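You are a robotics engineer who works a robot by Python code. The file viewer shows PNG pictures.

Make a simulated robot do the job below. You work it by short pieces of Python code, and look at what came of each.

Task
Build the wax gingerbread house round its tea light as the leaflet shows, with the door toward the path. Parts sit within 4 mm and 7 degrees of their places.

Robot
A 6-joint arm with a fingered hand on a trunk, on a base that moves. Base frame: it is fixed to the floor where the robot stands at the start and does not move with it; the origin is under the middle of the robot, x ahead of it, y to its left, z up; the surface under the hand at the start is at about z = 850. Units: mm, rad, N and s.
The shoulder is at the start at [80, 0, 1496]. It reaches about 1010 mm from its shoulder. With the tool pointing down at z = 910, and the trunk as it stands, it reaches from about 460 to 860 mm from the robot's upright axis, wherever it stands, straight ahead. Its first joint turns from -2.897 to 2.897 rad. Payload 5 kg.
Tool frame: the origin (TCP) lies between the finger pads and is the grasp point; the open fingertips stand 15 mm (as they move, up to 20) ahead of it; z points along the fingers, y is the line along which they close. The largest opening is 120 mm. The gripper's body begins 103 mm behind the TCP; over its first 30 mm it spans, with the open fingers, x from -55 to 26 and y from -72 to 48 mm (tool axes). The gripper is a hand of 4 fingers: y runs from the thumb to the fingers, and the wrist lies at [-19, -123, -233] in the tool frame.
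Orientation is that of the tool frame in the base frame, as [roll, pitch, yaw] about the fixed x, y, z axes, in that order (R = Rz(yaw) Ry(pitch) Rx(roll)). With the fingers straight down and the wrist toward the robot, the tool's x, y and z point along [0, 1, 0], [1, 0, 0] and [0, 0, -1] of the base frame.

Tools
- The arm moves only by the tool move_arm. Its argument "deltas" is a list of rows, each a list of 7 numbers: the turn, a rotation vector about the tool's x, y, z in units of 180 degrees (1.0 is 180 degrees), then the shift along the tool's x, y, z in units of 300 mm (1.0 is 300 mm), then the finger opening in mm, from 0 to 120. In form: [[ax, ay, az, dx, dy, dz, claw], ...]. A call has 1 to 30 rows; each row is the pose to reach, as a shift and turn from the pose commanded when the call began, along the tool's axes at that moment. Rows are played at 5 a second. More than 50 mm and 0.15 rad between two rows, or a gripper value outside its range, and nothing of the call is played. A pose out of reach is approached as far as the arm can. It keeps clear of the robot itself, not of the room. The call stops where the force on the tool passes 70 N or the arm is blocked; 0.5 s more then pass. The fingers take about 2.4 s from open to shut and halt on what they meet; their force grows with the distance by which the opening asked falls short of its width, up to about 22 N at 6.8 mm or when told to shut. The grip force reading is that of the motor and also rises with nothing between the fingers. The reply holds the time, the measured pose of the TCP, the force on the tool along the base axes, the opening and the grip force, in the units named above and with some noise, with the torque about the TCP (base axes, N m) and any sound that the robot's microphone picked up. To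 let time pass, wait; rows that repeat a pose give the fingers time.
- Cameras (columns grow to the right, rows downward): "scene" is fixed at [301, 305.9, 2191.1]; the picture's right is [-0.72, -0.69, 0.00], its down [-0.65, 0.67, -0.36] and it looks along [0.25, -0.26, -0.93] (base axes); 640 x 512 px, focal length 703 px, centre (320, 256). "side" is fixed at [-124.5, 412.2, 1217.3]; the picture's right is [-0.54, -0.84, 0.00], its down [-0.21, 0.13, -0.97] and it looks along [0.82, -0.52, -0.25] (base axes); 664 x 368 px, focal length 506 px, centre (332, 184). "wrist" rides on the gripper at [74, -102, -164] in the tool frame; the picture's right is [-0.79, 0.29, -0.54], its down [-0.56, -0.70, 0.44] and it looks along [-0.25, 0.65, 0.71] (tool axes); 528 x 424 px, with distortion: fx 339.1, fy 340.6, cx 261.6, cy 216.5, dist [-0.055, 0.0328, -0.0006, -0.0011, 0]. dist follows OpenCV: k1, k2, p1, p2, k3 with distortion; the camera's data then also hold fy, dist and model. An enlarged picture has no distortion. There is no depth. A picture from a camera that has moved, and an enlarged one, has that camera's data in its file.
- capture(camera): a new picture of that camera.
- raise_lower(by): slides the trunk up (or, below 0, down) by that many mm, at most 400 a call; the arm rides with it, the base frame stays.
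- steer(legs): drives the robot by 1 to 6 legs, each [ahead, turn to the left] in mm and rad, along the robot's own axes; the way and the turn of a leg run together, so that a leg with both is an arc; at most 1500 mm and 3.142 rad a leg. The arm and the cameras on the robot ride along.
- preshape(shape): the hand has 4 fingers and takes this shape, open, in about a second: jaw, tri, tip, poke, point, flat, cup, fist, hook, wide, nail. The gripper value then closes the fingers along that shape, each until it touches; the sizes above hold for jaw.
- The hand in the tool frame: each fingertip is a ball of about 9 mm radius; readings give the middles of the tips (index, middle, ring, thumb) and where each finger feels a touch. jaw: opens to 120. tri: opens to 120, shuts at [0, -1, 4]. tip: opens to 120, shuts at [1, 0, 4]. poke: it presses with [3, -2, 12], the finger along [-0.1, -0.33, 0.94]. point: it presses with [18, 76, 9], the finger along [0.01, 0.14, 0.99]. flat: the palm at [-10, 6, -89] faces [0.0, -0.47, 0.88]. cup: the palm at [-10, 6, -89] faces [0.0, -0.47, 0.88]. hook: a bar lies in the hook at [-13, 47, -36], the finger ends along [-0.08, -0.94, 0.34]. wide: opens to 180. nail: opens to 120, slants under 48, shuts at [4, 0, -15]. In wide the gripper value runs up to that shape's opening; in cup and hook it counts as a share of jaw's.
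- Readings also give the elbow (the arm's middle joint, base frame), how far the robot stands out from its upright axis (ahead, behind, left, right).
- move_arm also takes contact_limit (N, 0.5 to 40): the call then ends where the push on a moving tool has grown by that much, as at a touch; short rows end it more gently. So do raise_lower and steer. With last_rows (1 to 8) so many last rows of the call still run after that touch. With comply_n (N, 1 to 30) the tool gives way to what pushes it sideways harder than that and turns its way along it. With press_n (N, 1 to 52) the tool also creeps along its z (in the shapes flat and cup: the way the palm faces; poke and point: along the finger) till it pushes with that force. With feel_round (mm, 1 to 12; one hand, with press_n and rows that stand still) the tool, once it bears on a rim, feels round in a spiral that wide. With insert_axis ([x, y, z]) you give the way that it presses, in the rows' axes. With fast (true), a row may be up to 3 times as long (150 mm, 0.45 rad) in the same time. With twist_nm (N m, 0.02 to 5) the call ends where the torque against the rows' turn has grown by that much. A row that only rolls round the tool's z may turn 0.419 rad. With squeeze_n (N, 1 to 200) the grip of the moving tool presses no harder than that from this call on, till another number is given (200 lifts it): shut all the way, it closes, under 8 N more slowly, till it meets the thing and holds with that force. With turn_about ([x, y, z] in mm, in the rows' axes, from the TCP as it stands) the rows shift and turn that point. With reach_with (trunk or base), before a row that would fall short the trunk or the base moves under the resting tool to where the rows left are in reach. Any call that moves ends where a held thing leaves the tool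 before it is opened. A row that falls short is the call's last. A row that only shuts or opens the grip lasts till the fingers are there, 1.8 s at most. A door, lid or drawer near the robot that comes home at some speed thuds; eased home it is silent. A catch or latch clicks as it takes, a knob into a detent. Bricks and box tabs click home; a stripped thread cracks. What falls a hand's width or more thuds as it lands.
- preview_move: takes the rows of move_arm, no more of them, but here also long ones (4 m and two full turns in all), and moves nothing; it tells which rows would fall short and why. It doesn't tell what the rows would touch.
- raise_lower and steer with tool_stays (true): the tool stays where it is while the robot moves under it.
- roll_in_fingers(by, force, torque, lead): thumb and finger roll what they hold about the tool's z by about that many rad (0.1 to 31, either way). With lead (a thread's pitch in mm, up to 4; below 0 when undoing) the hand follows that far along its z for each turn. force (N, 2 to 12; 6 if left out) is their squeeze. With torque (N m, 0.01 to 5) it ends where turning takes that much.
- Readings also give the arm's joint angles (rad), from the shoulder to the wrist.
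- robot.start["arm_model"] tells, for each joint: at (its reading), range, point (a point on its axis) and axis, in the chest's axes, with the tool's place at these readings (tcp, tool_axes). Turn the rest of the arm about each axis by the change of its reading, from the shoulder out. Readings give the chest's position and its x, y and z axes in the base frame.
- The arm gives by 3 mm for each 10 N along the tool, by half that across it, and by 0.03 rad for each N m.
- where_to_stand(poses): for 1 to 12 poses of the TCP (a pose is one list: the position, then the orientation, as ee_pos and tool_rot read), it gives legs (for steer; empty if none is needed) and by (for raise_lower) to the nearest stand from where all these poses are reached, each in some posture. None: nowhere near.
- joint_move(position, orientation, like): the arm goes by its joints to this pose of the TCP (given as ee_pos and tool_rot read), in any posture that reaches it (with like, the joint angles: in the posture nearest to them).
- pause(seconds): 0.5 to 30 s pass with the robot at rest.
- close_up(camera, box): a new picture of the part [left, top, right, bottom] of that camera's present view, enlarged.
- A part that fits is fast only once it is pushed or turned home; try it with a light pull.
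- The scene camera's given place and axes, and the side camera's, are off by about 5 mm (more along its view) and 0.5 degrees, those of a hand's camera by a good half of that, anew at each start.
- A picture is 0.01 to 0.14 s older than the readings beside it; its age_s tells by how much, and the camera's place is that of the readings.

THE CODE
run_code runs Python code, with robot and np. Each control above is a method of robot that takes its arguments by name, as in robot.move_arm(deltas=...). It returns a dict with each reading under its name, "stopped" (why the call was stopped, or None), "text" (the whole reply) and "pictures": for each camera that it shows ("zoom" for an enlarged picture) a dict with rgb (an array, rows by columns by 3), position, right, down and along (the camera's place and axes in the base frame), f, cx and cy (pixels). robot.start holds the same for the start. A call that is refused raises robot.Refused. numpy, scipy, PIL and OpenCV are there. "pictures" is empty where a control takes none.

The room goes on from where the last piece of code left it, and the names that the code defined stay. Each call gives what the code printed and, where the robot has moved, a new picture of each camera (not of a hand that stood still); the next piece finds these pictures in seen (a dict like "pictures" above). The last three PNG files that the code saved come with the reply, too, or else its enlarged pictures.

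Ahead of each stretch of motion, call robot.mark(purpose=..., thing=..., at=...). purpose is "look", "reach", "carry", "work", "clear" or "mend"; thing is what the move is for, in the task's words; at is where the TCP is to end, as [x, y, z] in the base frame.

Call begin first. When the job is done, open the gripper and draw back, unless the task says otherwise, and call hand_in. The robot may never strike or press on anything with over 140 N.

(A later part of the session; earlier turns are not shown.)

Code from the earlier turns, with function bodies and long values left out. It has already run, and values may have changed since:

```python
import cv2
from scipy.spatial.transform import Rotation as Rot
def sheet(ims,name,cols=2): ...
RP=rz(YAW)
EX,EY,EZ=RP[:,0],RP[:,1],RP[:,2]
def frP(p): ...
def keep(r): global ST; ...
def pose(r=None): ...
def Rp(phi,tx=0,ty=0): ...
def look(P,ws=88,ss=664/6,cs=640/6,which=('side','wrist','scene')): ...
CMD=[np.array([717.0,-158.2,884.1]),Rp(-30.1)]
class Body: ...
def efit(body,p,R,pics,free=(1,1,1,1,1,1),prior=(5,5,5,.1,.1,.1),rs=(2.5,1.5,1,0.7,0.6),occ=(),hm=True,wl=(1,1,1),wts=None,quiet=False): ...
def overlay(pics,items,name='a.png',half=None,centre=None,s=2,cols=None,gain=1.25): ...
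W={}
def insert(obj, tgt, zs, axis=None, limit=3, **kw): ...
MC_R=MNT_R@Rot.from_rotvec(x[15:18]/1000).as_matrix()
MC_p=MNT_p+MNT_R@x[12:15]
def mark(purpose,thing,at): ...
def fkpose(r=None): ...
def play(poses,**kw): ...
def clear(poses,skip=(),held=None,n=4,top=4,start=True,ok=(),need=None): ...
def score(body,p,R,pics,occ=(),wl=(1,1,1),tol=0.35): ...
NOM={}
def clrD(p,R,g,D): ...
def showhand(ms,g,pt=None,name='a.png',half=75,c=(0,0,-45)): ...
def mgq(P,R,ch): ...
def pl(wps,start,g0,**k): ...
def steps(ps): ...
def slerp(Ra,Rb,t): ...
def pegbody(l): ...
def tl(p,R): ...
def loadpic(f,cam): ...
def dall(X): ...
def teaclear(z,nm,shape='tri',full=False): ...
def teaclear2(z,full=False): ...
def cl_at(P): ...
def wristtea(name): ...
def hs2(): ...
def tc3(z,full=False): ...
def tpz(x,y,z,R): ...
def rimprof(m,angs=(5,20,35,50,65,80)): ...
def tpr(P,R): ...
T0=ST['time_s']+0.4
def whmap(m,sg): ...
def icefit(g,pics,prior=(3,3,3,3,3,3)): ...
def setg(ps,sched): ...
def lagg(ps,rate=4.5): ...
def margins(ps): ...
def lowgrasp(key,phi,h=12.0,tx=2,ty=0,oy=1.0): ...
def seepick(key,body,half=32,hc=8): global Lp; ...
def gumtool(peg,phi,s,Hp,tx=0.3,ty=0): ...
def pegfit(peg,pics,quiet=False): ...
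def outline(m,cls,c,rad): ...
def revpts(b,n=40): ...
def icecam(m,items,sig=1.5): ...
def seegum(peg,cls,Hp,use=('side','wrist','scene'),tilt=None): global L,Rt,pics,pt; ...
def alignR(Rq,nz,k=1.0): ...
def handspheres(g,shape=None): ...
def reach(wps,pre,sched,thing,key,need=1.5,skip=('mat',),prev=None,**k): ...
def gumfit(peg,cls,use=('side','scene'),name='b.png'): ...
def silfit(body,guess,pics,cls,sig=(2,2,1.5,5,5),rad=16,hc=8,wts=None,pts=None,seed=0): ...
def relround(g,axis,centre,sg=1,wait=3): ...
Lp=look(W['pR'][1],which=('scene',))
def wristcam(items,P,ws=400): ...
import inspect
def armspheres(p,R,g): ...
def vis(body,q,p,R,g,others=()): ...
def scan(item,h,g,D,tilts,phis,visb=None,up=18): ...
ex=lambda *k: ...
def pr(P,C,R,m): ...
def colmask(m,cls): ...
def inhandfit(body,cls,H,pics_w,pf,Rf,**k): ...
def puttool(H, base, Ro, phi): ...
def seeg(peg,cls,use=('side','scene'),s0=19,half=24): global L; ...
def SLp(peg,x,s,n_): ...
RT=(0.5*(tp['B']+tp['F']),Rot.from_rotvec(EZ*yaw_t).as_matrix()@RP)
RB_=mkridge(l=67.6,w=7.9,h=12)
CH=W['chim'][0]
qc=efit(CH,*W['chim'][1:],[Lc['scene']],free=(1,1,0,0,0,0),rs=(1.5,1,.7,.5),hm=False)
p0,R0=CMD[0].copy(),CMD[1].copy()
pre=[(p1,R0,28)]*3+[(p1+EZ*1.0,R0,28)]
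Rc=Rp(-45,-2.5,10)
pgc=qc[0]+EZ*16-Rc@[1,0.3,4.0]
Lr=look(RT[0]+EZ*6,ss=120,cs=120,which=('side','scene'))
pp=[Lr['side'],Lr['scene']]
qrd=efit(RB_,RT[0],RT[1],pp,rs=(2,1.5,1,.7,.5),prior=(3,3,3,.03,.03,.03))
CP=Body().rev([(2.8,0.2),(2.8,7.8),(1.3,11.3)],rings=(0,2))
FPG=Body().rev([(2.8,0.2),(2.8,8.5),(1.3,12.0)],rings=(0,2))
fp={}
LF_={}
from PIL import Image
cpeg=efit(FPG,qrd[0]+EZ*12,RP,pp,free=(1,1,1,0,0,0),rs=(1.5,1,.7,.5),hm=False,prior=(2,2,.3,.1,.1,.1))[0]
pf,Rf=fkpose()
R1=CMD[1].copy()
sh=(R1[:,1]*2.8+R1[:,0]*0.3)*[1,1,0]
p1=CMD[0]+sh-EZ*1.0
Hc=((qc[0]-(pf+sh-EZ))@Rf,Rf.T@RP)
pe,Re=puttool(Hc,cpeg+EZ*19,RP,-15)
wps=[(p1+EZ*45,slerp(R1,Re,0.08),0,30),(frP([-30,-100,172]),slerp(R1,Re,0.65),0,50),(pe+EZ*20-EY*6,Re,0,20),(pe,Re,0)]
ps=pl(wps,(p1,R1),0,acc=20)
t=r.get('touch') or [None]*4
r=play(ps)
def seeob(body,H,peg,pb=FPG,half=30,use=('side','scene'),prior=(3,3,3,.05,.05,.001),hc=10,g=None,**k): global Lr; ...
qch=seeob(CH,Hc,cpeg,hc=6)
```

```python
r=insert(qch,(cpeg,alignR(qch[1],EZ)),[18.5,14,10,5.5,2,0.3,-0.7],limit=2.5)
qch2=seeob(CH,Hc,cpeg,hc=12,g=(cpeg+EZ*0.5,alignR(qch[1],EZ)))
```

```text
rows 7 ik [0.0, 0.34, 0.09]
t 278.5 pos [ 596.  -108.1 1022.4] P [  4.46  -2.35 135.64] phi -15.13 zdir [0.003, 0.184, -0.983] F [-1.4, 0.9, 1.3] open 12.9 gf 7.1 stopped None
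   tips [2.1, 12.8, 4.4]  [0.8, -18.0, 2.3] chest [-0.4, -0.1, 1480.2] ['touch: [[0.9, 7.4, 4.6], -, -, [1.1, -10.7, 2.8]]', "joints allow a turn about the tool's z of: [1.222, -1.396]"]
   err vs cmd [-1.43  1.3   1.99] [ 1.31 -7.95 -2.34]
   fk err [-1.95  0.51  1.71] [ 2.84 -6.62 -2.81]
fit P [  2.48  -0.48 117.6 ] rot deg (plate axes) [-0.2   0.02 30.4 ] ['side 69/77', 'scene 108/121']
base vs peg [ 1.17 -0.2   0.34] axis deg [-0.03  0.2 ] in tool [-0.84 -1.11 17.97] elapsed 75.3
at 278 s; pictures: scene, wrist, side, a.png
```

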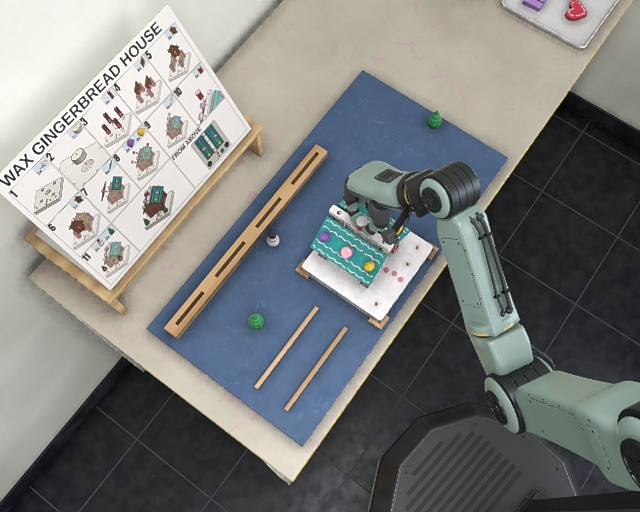

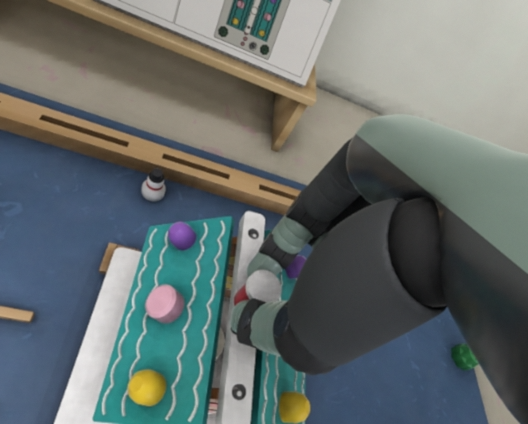

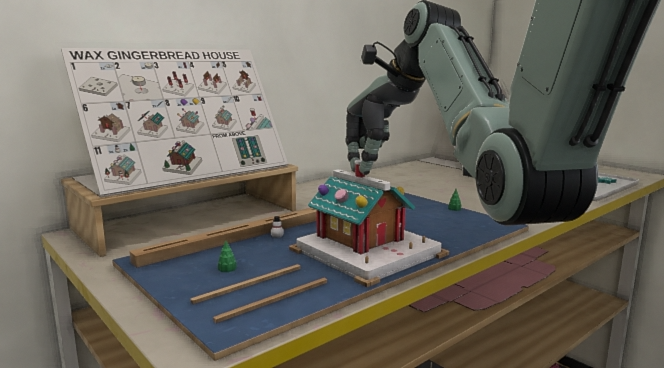

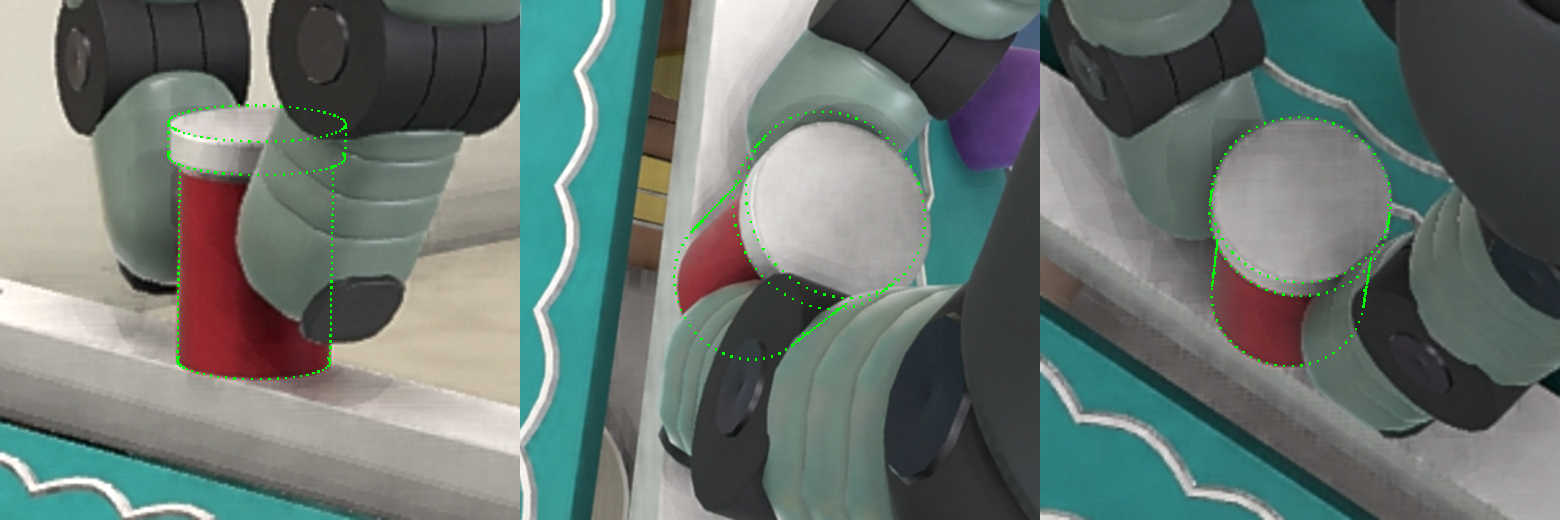

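```python
W['chim_']=[CH,cpeg+RP@[0.8,-0.2,0],RP]
TR=W['treeL'][0]
p0,R0=CMD[0].copy(),CMD[1].copy(); p1=p0-R0[:,1]*1.7
pre=[(p1,R0,42)]*3+[(p1+EZ*1.5,R0,42)]
Rt_=Rp(-62,-2.5,25); pgt=W['treeL'][1]+EZ*13.5-Rt_@[0.8,-0.5,4.0]
wps=[(p1+EZ*44,R0,42,16),(frP([25,70,178]),slerp(R0,Rt_,0.35),42,40),(pgt+EZ*105-EY*12-EX*10,slerp(R0,Rt_,0.92),42,45),(pgt+EZ*42-EX*3,Rt_,42,20),(pgt,Rt_,42)]
ps=reach(wps,pre,{0:42},'tree','treeL',need=3,acc=22); steps(ps)
Ht=((W['treeL'][1]-pgt)@Rt_,Rt_.T@RP)
for phi in(-80,-90,-100,-110):
    pe,Re=puttool(Ht,fp['treeL'],RP,phi); print(phi,round(mgq(pe,Re,1480),2),round(mgq(pe+EZ*45,Re,1480),2),min(clrD(pe+EZ*u,Re,42,ex('treeL','plate')) for u in(0,15,30,45)),[float(a) for a in vis(TR,(fp['treeL']+EZ*19,RP),pe+EZ*19,Re,28)])
```

```text
clear [('treeL', 7.0), ('chim_', 7.2), ('ridge_', 20.8), ('gabB', 21.2), ('roofR_', 22.4)]
16 rows, margins 0.29
   [  4.1  -3.4 133.7] d 2 r 0.000 g 42
   [  4.1  -3.4 133.7] d 0 r 0.000 g 42
   [  4.1  -3.4 133.7] d 0 r 0.000 g 42
   [  4.1  -3.4 135.2] d 2 r 0.000 g 42
   [  4.1  -3.4 145.5] d 10 r 0.000 g 42
   [  5.1   0.3 173.5] d 28 r 0.015 g 42
   [ 14.1  31.8 177.9] d 33 r 0.133 g 42
   [ 23.6  65.4 174.4] d 35 r 0.136 g 42
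   [ 34.1 102.8 160.9] d 41 r 0.135 g 42
   [ 44.7 140.9 141. ] d 44 r 0.128 g 42
   [ 55.4 179.  121.2] d 44 r 0.128 g 42
   [ 65.4 213.1  95.3] d 44 r 0.119 g 42
   [ 71.7 228.3  55.5] d 43 r 0.068 g 42
   [ 74.8 231.8  22.4] d 33 r 0.021 g 42
   [ 76.2 231.9   2.1] d 20 r 0.000 g 42
   [ 76.7 231.9  -5.2] d 7 r 0.000 g 42
-80 0.52 0.4 (np.float64(9.902251485978539), 'roofL_') [0.45, 1.0, 0.93]
-90 0.57 0.45 (np.float64(15.20126316562964), 'roofL_') [0.68, 0.87, 0.93]
-100 0.42 0.32 (np.float64(17.42782902809408), 'roofL_') [0.82, 0.84, 0.93]
-110 0.27 0.18 (np.float64(16.567178689088344), 'roofL_') [0.76, 0.84, 0.93]
at 278 s; pictures: none, as the robot has not moved
```

```python
mark('reach','tree',pgt)
r=play(ps,squeeze_n=200)
seepick('treeL',TR,half=40,hc=20)
Lc=look(cpeg+EZ*14,which=('side','scene')); pp=[Lc['side'],Lc['scene']]
qch=efit(CH,*W['chim_'][1:],pp,rs=(2,1.5,1,.7,.5),prior=(3,3,3,.1,.1,.001),hm=False); print('chimney vs peg',(qch[0]-cpeg)@RP,np.degrees(qch[1][:,2]@RP)[:2])
overlay(pp,[(CH,*qch)],'b.png',half=24,centre=cpeg+EZ*14)
```

```text
rows 16 ik [0.0, 0.29, 0.26]
t 282.0 pos [633.8 136.2 882.2] P [ 75.15 234.53  -4.56] phi -63.07 zdir [0.397, 0.16, -0.904] F [0.1, -0.7, 0.0] open 41.6 gf 0.2 stopped None
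   tips [0.5, 30.2, 5.0]  [-0.1, -31.2, 2.9] chest [-0.3, -0.1, 1480.2] ["joints allow a turn about the tool's z of: [1.745, -0.873]"]
   err vs cmd [-1.93  2.38  0.6 ] [ 0.71 -4.01 -0.05]
   fk err [-2.13  1.95  2.88] [ 2.26 -5.23  1.02]
elapsed 78.8 TCP over mat fk 19.7 read 17.4 part in tool by fk [-1.3   1.93 10.75] touch []
fit P [  1.54  -0.13 117.25] rot deg (plate axes) [-0.18 -0.28 -0.  ] ['side 99/207', 'scene 170/184']
chimney vs peg [ 0.22  0.15 -0.01] [-0.28  0.18]
at 282 s; pictures: scene, wrist, side, a.png, b.png
```

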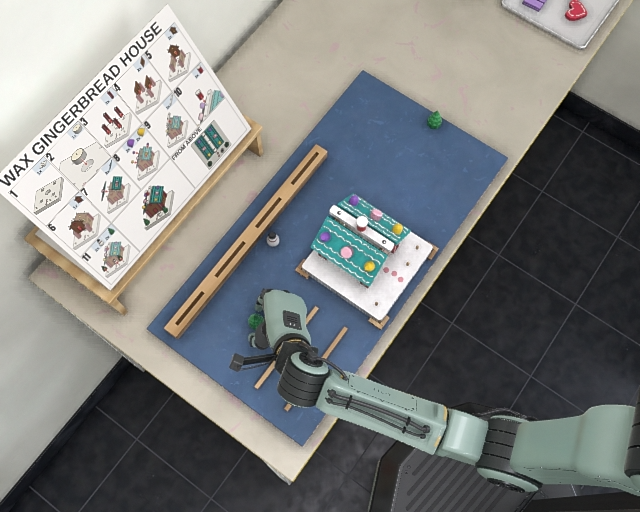

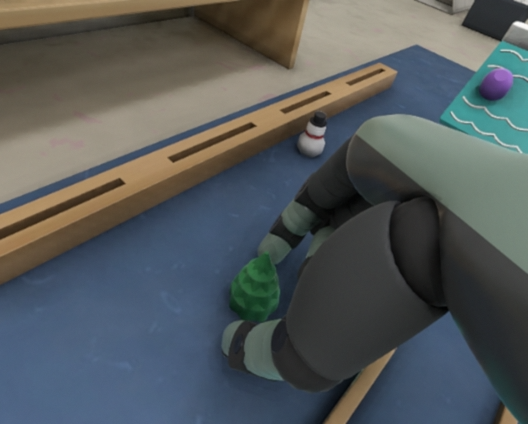

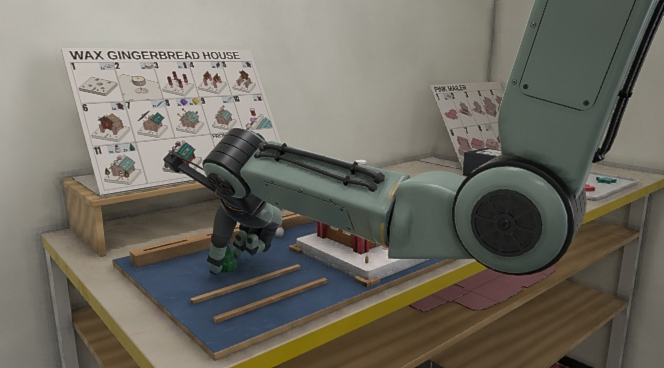

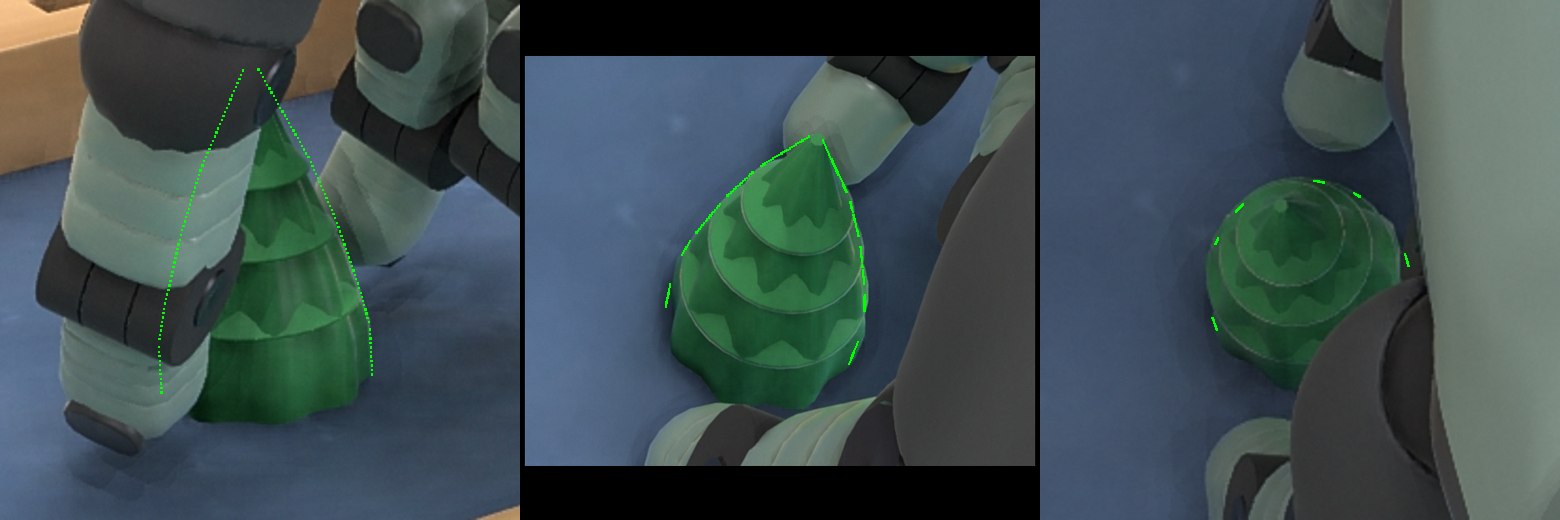

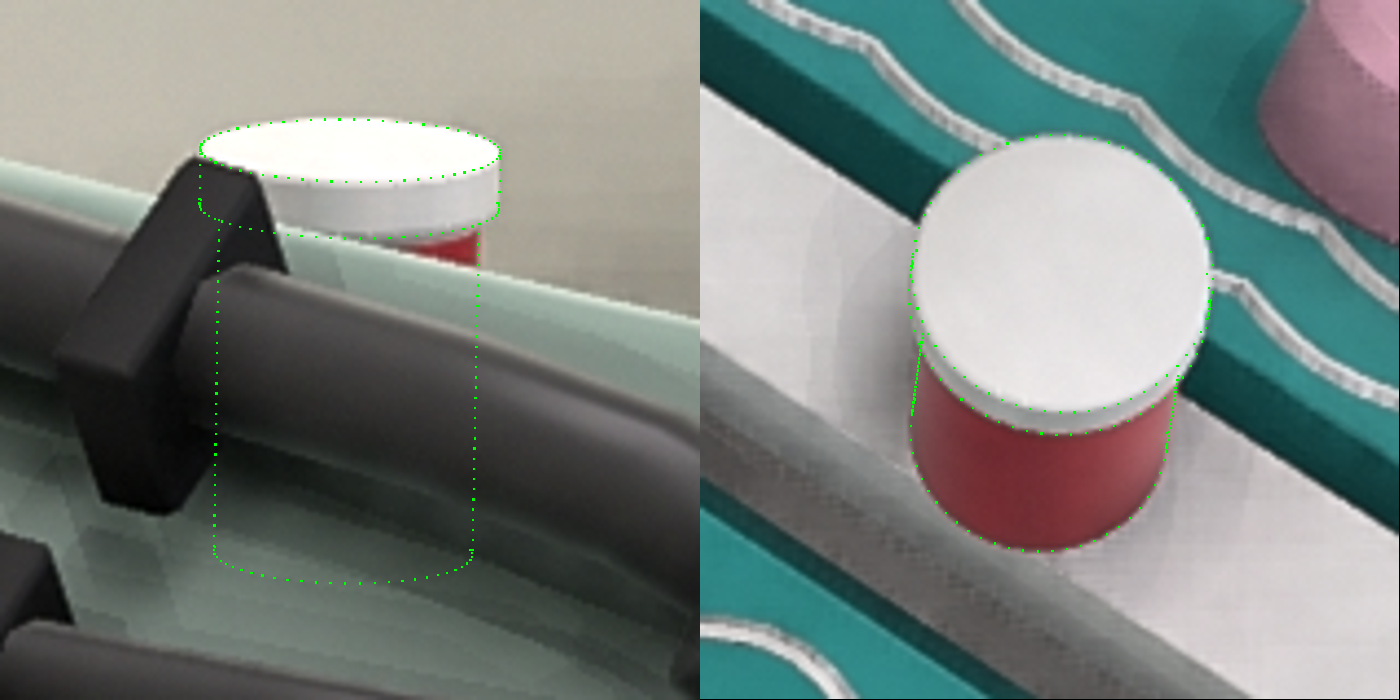

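```python
W['chim_']=[CH,*qch]
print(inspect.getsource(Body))
pp=[Lp['side'],Lp['scene']]
for m in pp+[Lp['wrist']]: m['hm']=np.zeros(m['rgb'].shape[:2],bool)
rings=[]
for h,r0 in((12.5,15),(24.3,12.1),(35.2,8.6)):
    res=[]
    for rr_ in np.arange(r0-0.8,r0+0.81,0.2):
        b=Body().ring([0,0,0],rr_,step=.6); q=efit(b,W['treeL'][1]+EZ*h,RP,pp,free=(1,1,1,0,0,0),rs=(1.2,.8,.5),prior=(.4,.4,1.5,.1,.1,.1),quiet=True,hm=False); res.append((score(b,*q,pp).sum(),rr_,(q[0]-W['treeL'][1])@RP))
    s,rr_,d=max(res,key=lambda a:a[0]); print(round(s),round(rr_,1),d); rings.append((rr_,d[2]))
TR2=Body().rev([(14.2,0),(14.2,rings[0][1]),(11.4,rings[1][1]),(8.0,rings[2][1]),(1.1,50.7)],rings=(4,))
for rr_,h in rings: TR2.ring([0,0,h],rr_,step=.6)
overlay([Lp[c] for c in('side','wrist','scene')],[(TR2,*W['treeL'][1:])],half=34,centre=W['treeL'][1]+EZ*22)
```

```text
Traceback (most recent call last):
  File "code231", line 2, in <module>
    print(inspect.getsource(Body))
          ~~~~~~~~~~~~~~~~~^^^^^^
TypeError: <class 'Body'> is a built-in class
at 282 s; pictures: none, as the robot has not moved
```

```python
pp=[Lp['side'],Lp['scene']]
for m in pp+[Lp['wrist']]: m['hm']=np.zeros(m['rgb'].shape[:2],bool)
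def mktree(rings):
    B=Body().rev([(14.0,0),(14.0,rings[0][1]),(11.2,rings[1][1]),(7.7,rings[2][1]),(1.1,50.7)],rings=(4,))
    for rr_,h in rings: B.ring([0,0,h],rr_,step=.6)
    return B
rings=[]
for h,r0 in((12.5,15),(24.3,12.1),(35.2,8.6)):
    res=[]
    for rr_ in np.arange(r0-0.8,r0+0.81,0.2):
        b=Body().ring([0,0,0],rr_,step=.6); q=efit(b,W['treeL'][1]+EZ*h,RP,pp,free=(1,1,1,0,0,0),rs=(1.2,.8,.5),prior=(.4,.4,1.5,.1,.1,.1),quiet=True,hm=False); res.append((score(b,*q,pp).sum(),rr_,(q[0]-W['treeL'][1])@RP))
    s,rr_,d=max(res,key=lambda a:a[0]); print(round(s),round(rr_,1),d); rings.append((rr_,d[2]))
TR2=mktree(rings)
overlay([Lp[c] for c in('side','wrist','scene')],[(TR2,*W['treeL'][1:])],half=34,centre=W['treeL'][1]+EZ*22)
```

```text
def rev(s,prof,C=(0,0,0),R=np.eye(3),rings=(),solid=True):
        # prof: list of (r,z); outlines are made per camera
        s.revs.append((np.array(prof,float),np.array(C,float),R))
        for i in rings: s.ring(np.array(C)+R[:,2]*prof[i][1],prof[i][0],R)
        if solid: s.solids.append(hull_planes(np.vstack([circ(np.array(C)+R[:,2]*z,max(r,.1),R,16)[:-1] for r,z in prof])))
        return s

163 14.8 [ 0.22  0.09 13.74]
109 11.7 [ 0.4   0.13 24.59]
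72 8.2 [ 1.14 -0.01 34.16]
at 282 s; pictures: a.png
```

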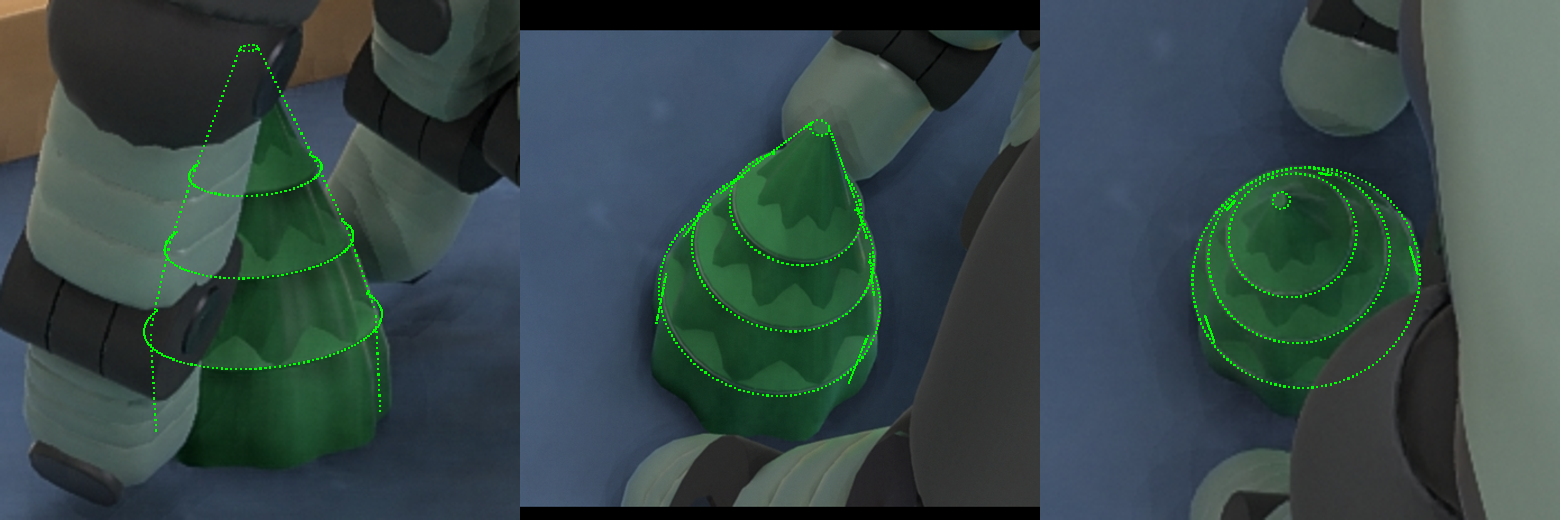

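```python
TRF=mktree([(14.85,13.6),(11.8,24.5),(8.4,34.6)]); TRF.revs=[]
pf,Rf=fkpose(); wc=Lp['wrist']; pw,Rw=pose(); wc['C'],wc['R']=pf+Rf@MC_p,Rf@MC_R
qt=efit(TRF,W['treeL'][1]+(pf-pw),RP,[wc],free=(1,1,1,0,0,0),rs=(2,1.3,.8,.5),prior=(2,2,1,.1,.1,.1),hm=False)
print('TCP over base',(pf-qt[0])@EZ,'axis at h=13 in tool',(qt[0]+EZ*13-pf)@Rf)
showhand([Lp['side'],Lp['scene']],41.6,pt=(pf+(W['treeL'][1]-qt[0]),Rf),half=45,c=(0,0,-5))
```

```text
fit P [ 80.15 231.4  -24.25] rot deg (plate axes) [0. 0. 0.] ['wrist 281/293']
TCP over base 21.978409066485483 axis at h=13 in tool [-0.47  4.34  9.91]
at 282 s; pictures: a.png
```

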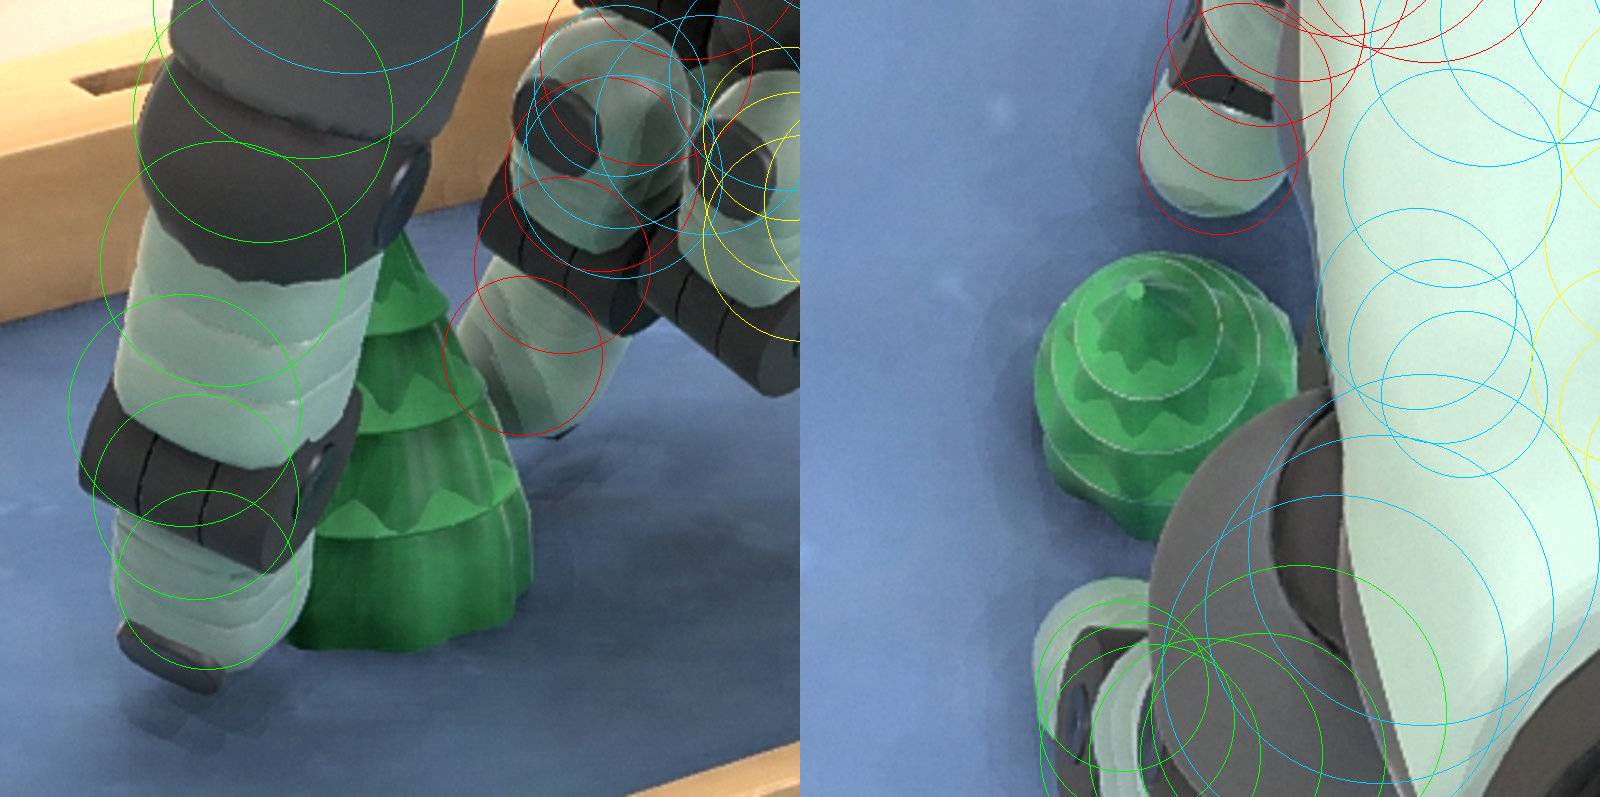

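```python
R1=CMD[1].copy(); sh=R1[:,1]*[1,1,0]*1.5+R1[:,0]*[1,1,0]*0.5; p1=CMD[0]+sh-EZ*2.4
Ht=(np.array([1.0,0,4.2])-EZ@R1*13,R1.T@RP); Wt=W.pop('treeL')
pe,Re=puttool(Ht,fp['treeL']+EZ*18+RP@[2,-1.5,0],RP,-96)
wps=[(p1+EZ*42,slerp(R1,Re,0.08),0,26),(frP([-45,150,55]),slerp(R1,Re,0.8),0,50),(pe+EZ*14+RP@[-4,12,0],Re,0,16),(pe,Re,0)]
ps=pl(wps,(p1,R1),0,acc=20); steps(ps); print(margins(ps)); clear(ps[1:],skip=('mat',),held=(TR2,*Ht,30),start=False,top=5,need=4)
r=play([(p1,R1,0)]*4,squeeze_n=7)
t=r.get('touch') or [None]*4
assert t[0] and t[3] and 22<r['opening']<33
seepick_=look(Wt[1]+EZ*22,ws=130); overlay([seepick_[c] for c in('side','wrist','scene')],[(TRF,*Wt[1:])],half=34,centre=Wt[1]+EZ*22)
```

```text
[ 77.8 230.8   2.5] d 8 r 0.011 g 0
   [ 71.9 226.9  29.5] d 28 r 0.048 g 0
   [ 36.8 203.8  41.3] d 44 r 0.125 g 0
   [ -1.6 178.5  47.7] d 46 r 0.129 g 0
   [-38.4 150.7  52.3] d 46 r 0.118 g 0
   [-69.1 118.2  51.9] d 45 r 0.082 g 0
   [-89.   91.7  49.2] d 33 r 0.045 g 0
   [-93.5  75.2  39.7] d 20 r 0.016 g 0
   [-92.2  70.5  34.5] d 7 r 0.000 g 0
[0.79, 0.69, 0.57, 0.46, 0.38, 0.36, 0.38, 0.42, 0.44]
clear [('roofL_', -1.0), ('postFL', 10.1), ('held-roofL_', 10.9), ('gabF', 13.0), ('held-postFL', 15.2)]
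Traceback (most recent call last):
  File "code234", line 5, in <module>
    ps=pl(wps,(p1,R1),0,acc=20); steps(ps); print(margins(ps)); clear(ps[1:],skip=('mat',),held=(TR2,*Ht,30),start=False,top=5,need=4)
                                                                ~~~~~^^^^^^^^^^^^^^^^^^^^^^^^^^^^^^^^^^^^^^^^^^^^^^^^^^^^^^^^^^^^^^^^^
  File "code67", line 27, in clear
    if need is not None: assert all(v>=need or k in ok for k,v in srt),'too close'
                                ~~~^^^^^^^^^^^^^^^^^^^^^^^^^^^^^^^^^^^
AssertionError: too close
at 282 s; pictures: none, as the robot has not moved
```

```python
wps=[(p1+EZ*42,slerp(R1,Re,0.08),0,26),(frP([-92,160,56]),slerp(R1,Re,0.85),0,55),(pe+EZ*12+RP@[-8,12,0],Re,0,16),(pe,Re,0)]
ps=pl(wps,(p1,R1),0,acc=22); steps(ps); print(margins(ps)); clear(ps[1:],skip=('mat',),held=(TR2,*Ht,30),start=False,top=5,need=6)
r=play([(p1,R1,0)]*4,squeeze_n=7)
seepick_=look(Wt[1]+EZ*22,ws=130); overlay([seepick_[c] for c in('side','wrist','scene')],[(TRF,*Wt[1:])],half=34,centre=Wt[1]+EZ*22)
```

```text
[ 77.8 230.8   4.1] d 9 r 0.013 g 0
   [ 66.7 226.2  33.2] d 31 r 0.059 g 0
   [ 23.9 208.3  41.3] d 47 r 0.114 g 0
   [-19.7 190.1  46.8] d 48 r 0.114 g 0
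   [-62.6 170.2  52. ] d 48 r 0.114 g 0
   [-93.  134.9  52.6] d 47 r 0.099 g 0
   [-98.7  97.1  48.3] d 38 r 0.046 g 0
   [-95.5  76.1  39.6] d 23 r 0.016 g 0
   [-92.2  70.5  34.5] d 8 r 0.001 g 0
[0.78, 0.67, 0.55, 0.44, 0.35, 0.32, 0.37, 0.42, 0.44]
clear [('held-roofL_', 10.9), ('held-postFL', 15.2), ('roofL_', 17.5), ('held-plate', 18.1), ('plate', 20.6)]
rows 4 ik [0.0, 0.82, 0.02]
t 283.3 pos [634.6 133.5 882.1] P [ 75.58 231.75  -4.66] phi -63.07 zdir [0.397, 0.16, -0.904] F [0.4, -0.7, 1.2] open 19.7 gf 6.9 stopped None
   tips [0.9, 18.0, 5.3]  [-0.2, -23.1, 3.6] chest [-0.4, -0.1, 1480.2] ['mean force: [-0.27, -0.28, 0.27]', 'touch: [[0.5, 11.1, 6.0], -, -, [0.7, -14.9, 6.3]]', "joints allow a turn about the tool's z of: [1.745, -0.873]"]
   err vs cmd [-2.35  0.65  2.9 ] [ 0.71 -4.01 -0.05]
   fk err [-1.59  1.14  4.32] [ 1.65 -6.49  0.89]
at 283 s; pictures: scene, wrist, side, a.png
```

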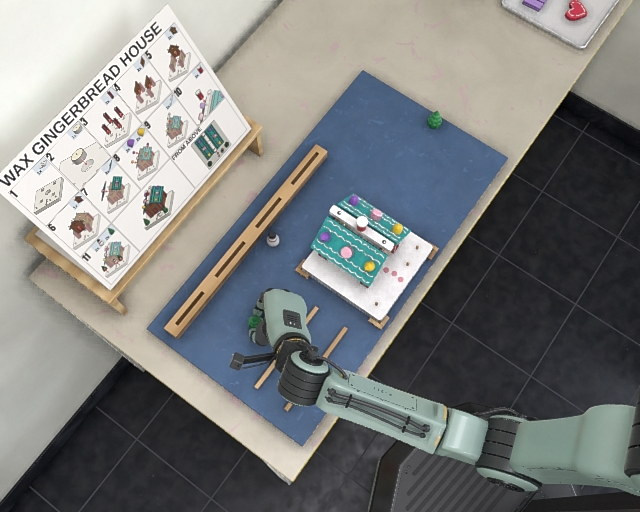

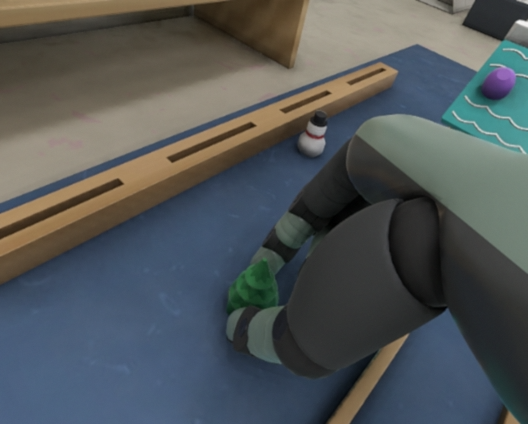

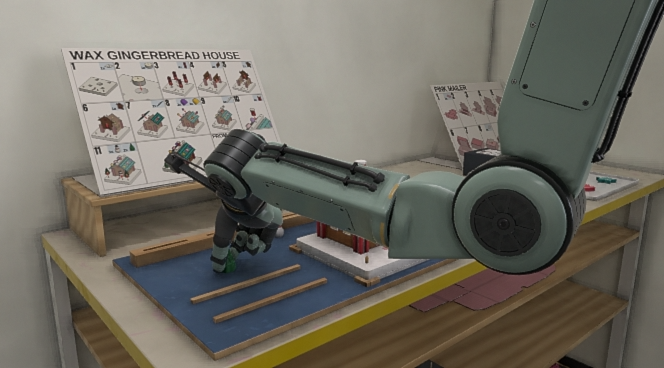

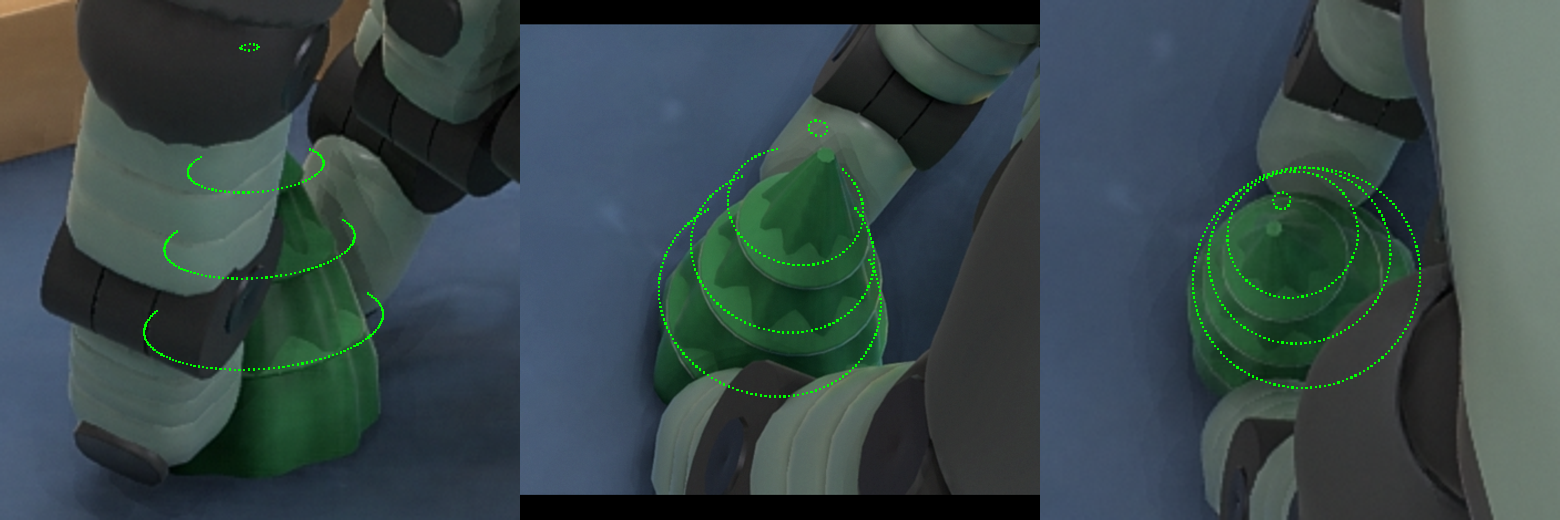

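```python
Ht=(np.array([0.6,-1.9,6.1])-EZ@R1*13.2,R1.T@RP)
pe,Re=puttool(Ht,fp['treeL']+EZ*17+RP@[1.8,-1.2,0],RP,-96)
wps=[(p1+EZ*44,slerp(R1,Re,0.08),0,26),(frP([-92,160,58]),slerp(R1,Re,0.85),0,55),(pe+EZ*12+RP@[-8,12,0],Re,0,16),(pe,Re,0)]
ps=pl(wps,(p1,R1),0,acc=20); clear(ps[1:],skip=('mat',),held=(TR2,*Ht,26),start=False,top=5,need=6)
mark('carry','tree',pe-EZ*17)
r=play(ps)
qt=seeob(TRF,Ht,fp['treeL'],hc=16,half=38,hm=False)
```

```text
clear [('held-roofL_', 11.2), ('held-postFL', 15.4), ('roofL_', 16.0), ('held-plate', 17.1), ('plate', 21.9)]
rows 10 ik [0.0, 0.31, 0.12]
t 285.7 pos [488.5 -48.  922.5] P [-93.86  71.82  35.74] phi -95.82 zdir [0.42, -0.074, -0.905] F [0.4, 0.0, 0.0] open 21.1 gf 6.8 stopped None
   tips [1.4, 16.1, 5.9]  [0.1, -22.5, 3.4] chest [-0.3, -0.2, 1480.2] ['touch: [[1.3, 11.2, 6.1], -, -, [0.8, -15.1, 4.4]]', "joints allow a turn about the tool's z of: [0.698, -0.175]"]
   err vs cmd [-1.18  2.62  0.06] [ 5.6  -2.39  3.3 ]
   fk err [-0.09  2.67  0.96] [ 3.28 -4.07  3.34]
fit P [-90.24  75.22  19.54] rot deg (plate axes) [  0.46   0.64 -32.75] ['side 163/257', 'scene 209/377']
base vs peg [ 1.32  3.6  19.4 ] axis deg [ 0.48 -0.61] in tool [-4.94 -4.37 16.42] elapsed 82.5
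at 286 s; pictures: scene, wrist, side, a.png
```

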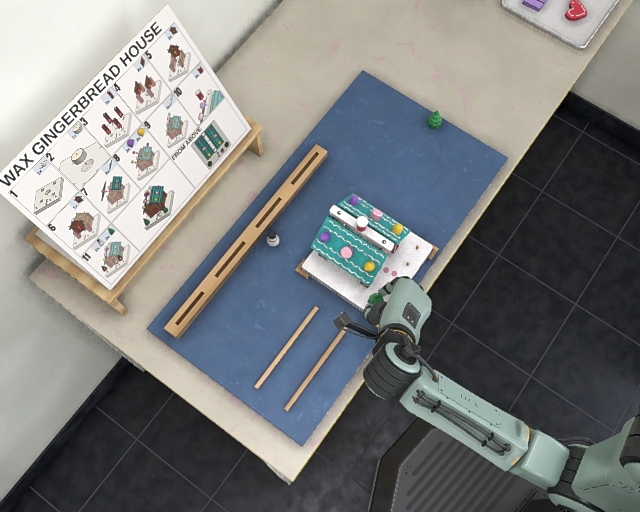

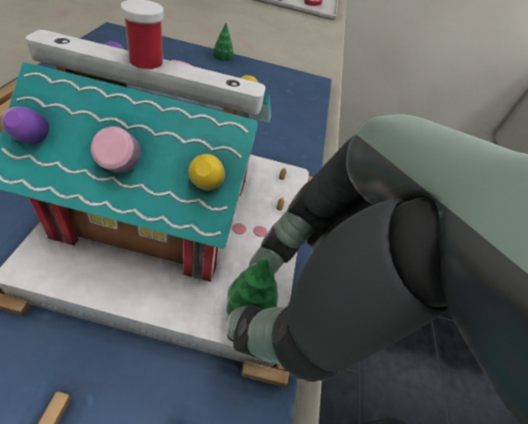

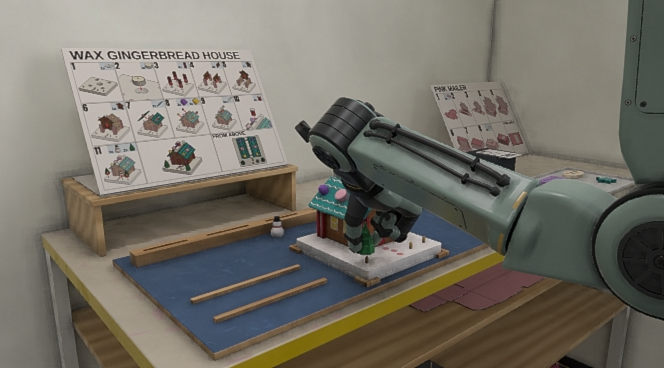

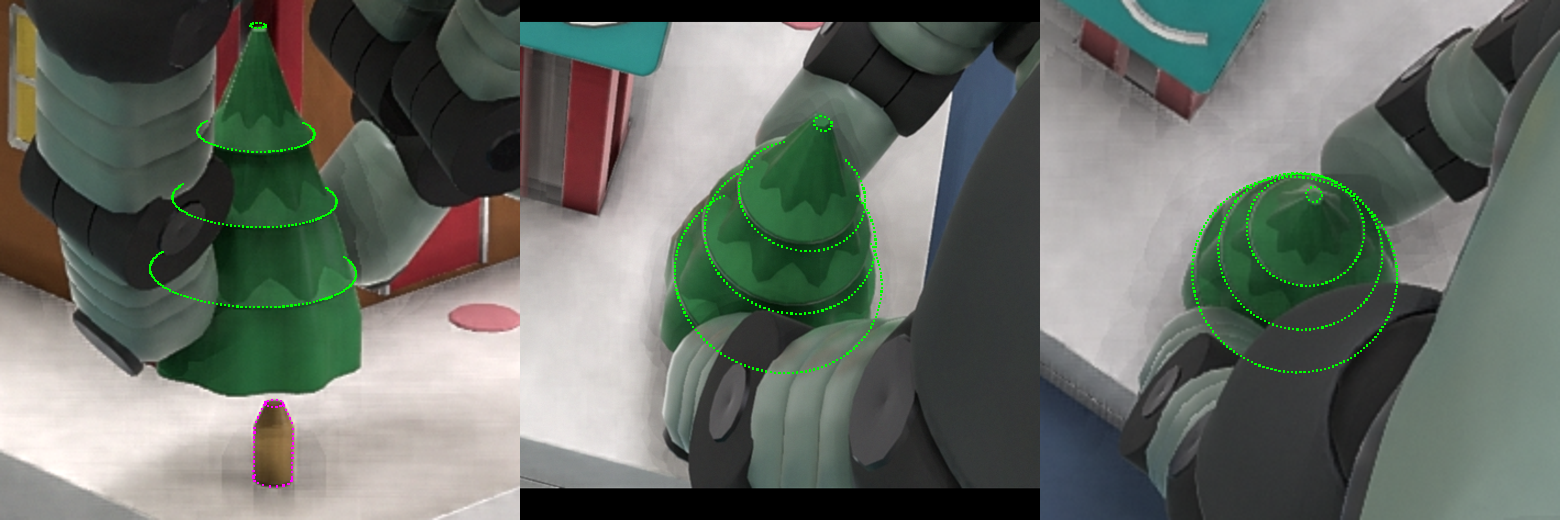

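```python
pf,Rf=fkpose()
qroof=W['roofL_']
Lw=look(W['roofL_'][1],ws=330,which=('wrist',))['wrist']; Lw['C'],Lw['R']=pf+Rf@MC_p,Rf@MC_R
z=icecam(Lw,[W['roofL_']]); Lr['wrist']['C']=Lw['C'].copy()
for m in Lr.values(): m.pop('hm',None)
def hmask(m,g):
    # hide what the hand covers: pixels that are not leaf green
    m['hm']=~cv2.dilate(colmask(m,'green').astype(np.uint8),np.ones((5,5),np.uint8)).astype(bool)
for m in Lr.values(): hmask(m,0)
res=[]
for use in(('side','scene'),('side','wrist','scene')):
    pp=[Lr[c] for c in use]; best=[]
    for tx_,ty_ in((0,0),(3,0),(-3,0),(0,3),(0,-3)):
        R_=Rot.from_rotvec(RP@np.radians([tx_,ty_,0])).as_matrix()@RP; ap_=qt[0]+qt[1][:,2]*35
        q=efit(TRF,ap_-R_[:,2]*35,R_,pp,rs=(1.3,.8,.5),prior=(3,3,3,.1,.1,.001),quiet=True); best.append((score(TRF,*q,pp).sum(),q))
    best.sort(key=lambda a:-a[0])
    for s,q in best[:3]: print(use,round(s),(q[0]-fp['treeL'])@RP,np.degrees(q[1][:,2]@RP)[:2])
    res.append(best[0][1])
overlay([Lr[c] for c in('side','wrist','scene')],[(TRF,*res[0]),(FPG,fp['treeL'],RP)],half=30,centre=qt[0]+EZ*22,gain=1.7)
```

```text
ice cam shift [-0.52  0.96 -0.93] score 433
('side', 'scene') 130 [ 1.02  2.48 19.54] [0.6  1.01]
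('side', 'scene') 128 [ 1.1   2.35 19.55] [0.51 1.2 ]
('side', 'scene') 120 [ 2.06  2.63 19.56] [-0.76  0.71]
('side', 'wrist', 'scene') 186 [ 1.44  3.34 19.46] [ 0.17 -0.11]
('side', 'wrist', 'scene') 177 [ 1.69  3.26 19.49] [-0.2   0.02]
('side', 'wrist', 'scene') 177 [ 1.63  3.2  19.49] [-0.13  0.12]
at 286 s; pictures: a.png
```

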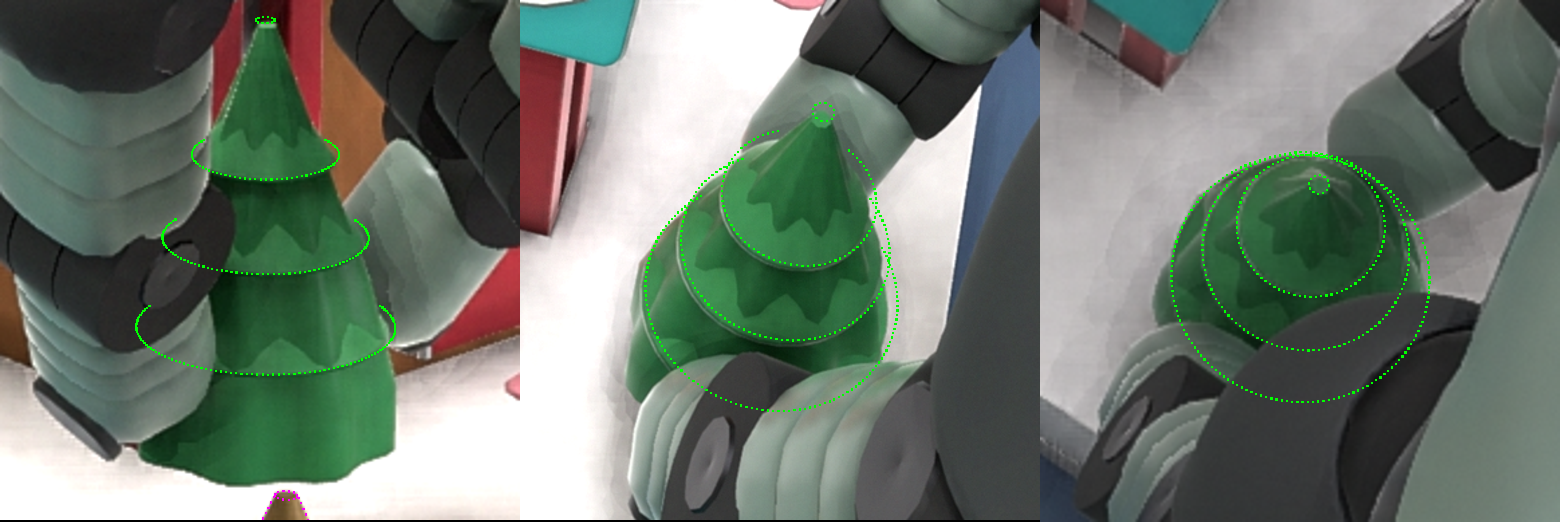

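```python
qt=(fp['treeL']+RP@[1.4,2.9,19.5],RP)
r=insert(qt,(fp['treeL'],RP),[17,13,8.5,4,1,-1.0],limit=2.5)
qt2=seeob(TRF,Ht,fp['treeL'],hc=20,half=34,g=(fp['treeL']+EZ*0.5,RP),hm=False)
```

```text
rows 6 ik [0.0, 0.46, 0.01]
t 287.3 pos [487.8 -52.5 902.3] P [-95.17  67.46  15.54] phi -95.84 zdir [0.421, -0.075, -0.904] F [0.3, 0.6, 2.1] open 21.2 gf 6.8 stopped None
   tips [1.4, 16.1, 5.9]  [0.9, -22.9, 2.9] chest [-0.5, 0.0, 1480.2] ['touch: [[1.0, 10.8, 6.3], -, -, [0.6, -15.5, 5.3]]', "joints allow a turn about the tool's z of: [0.873, -0.175]"]
   err vs cmd [-0.89  1.18  0.36] [ 4.74 -3.43  2.88]
   fk err [-1.    1.67  1.41] [ 2.25 -4.27  2.05]
fit P [-91.98  71.94   0.  ] rot deg (plate axes) [ 1.05  0.63 -0.  ] ['side 163/256', 'scene 198/377']
base vs peg [-0.42  0.32 -0.13] axis deg [ 0.63 -1.05] in tool [-4.27 -5.04 16.13] elapsed 84.1
at 287 s; pictures: scene, wrist, side, a.png
```

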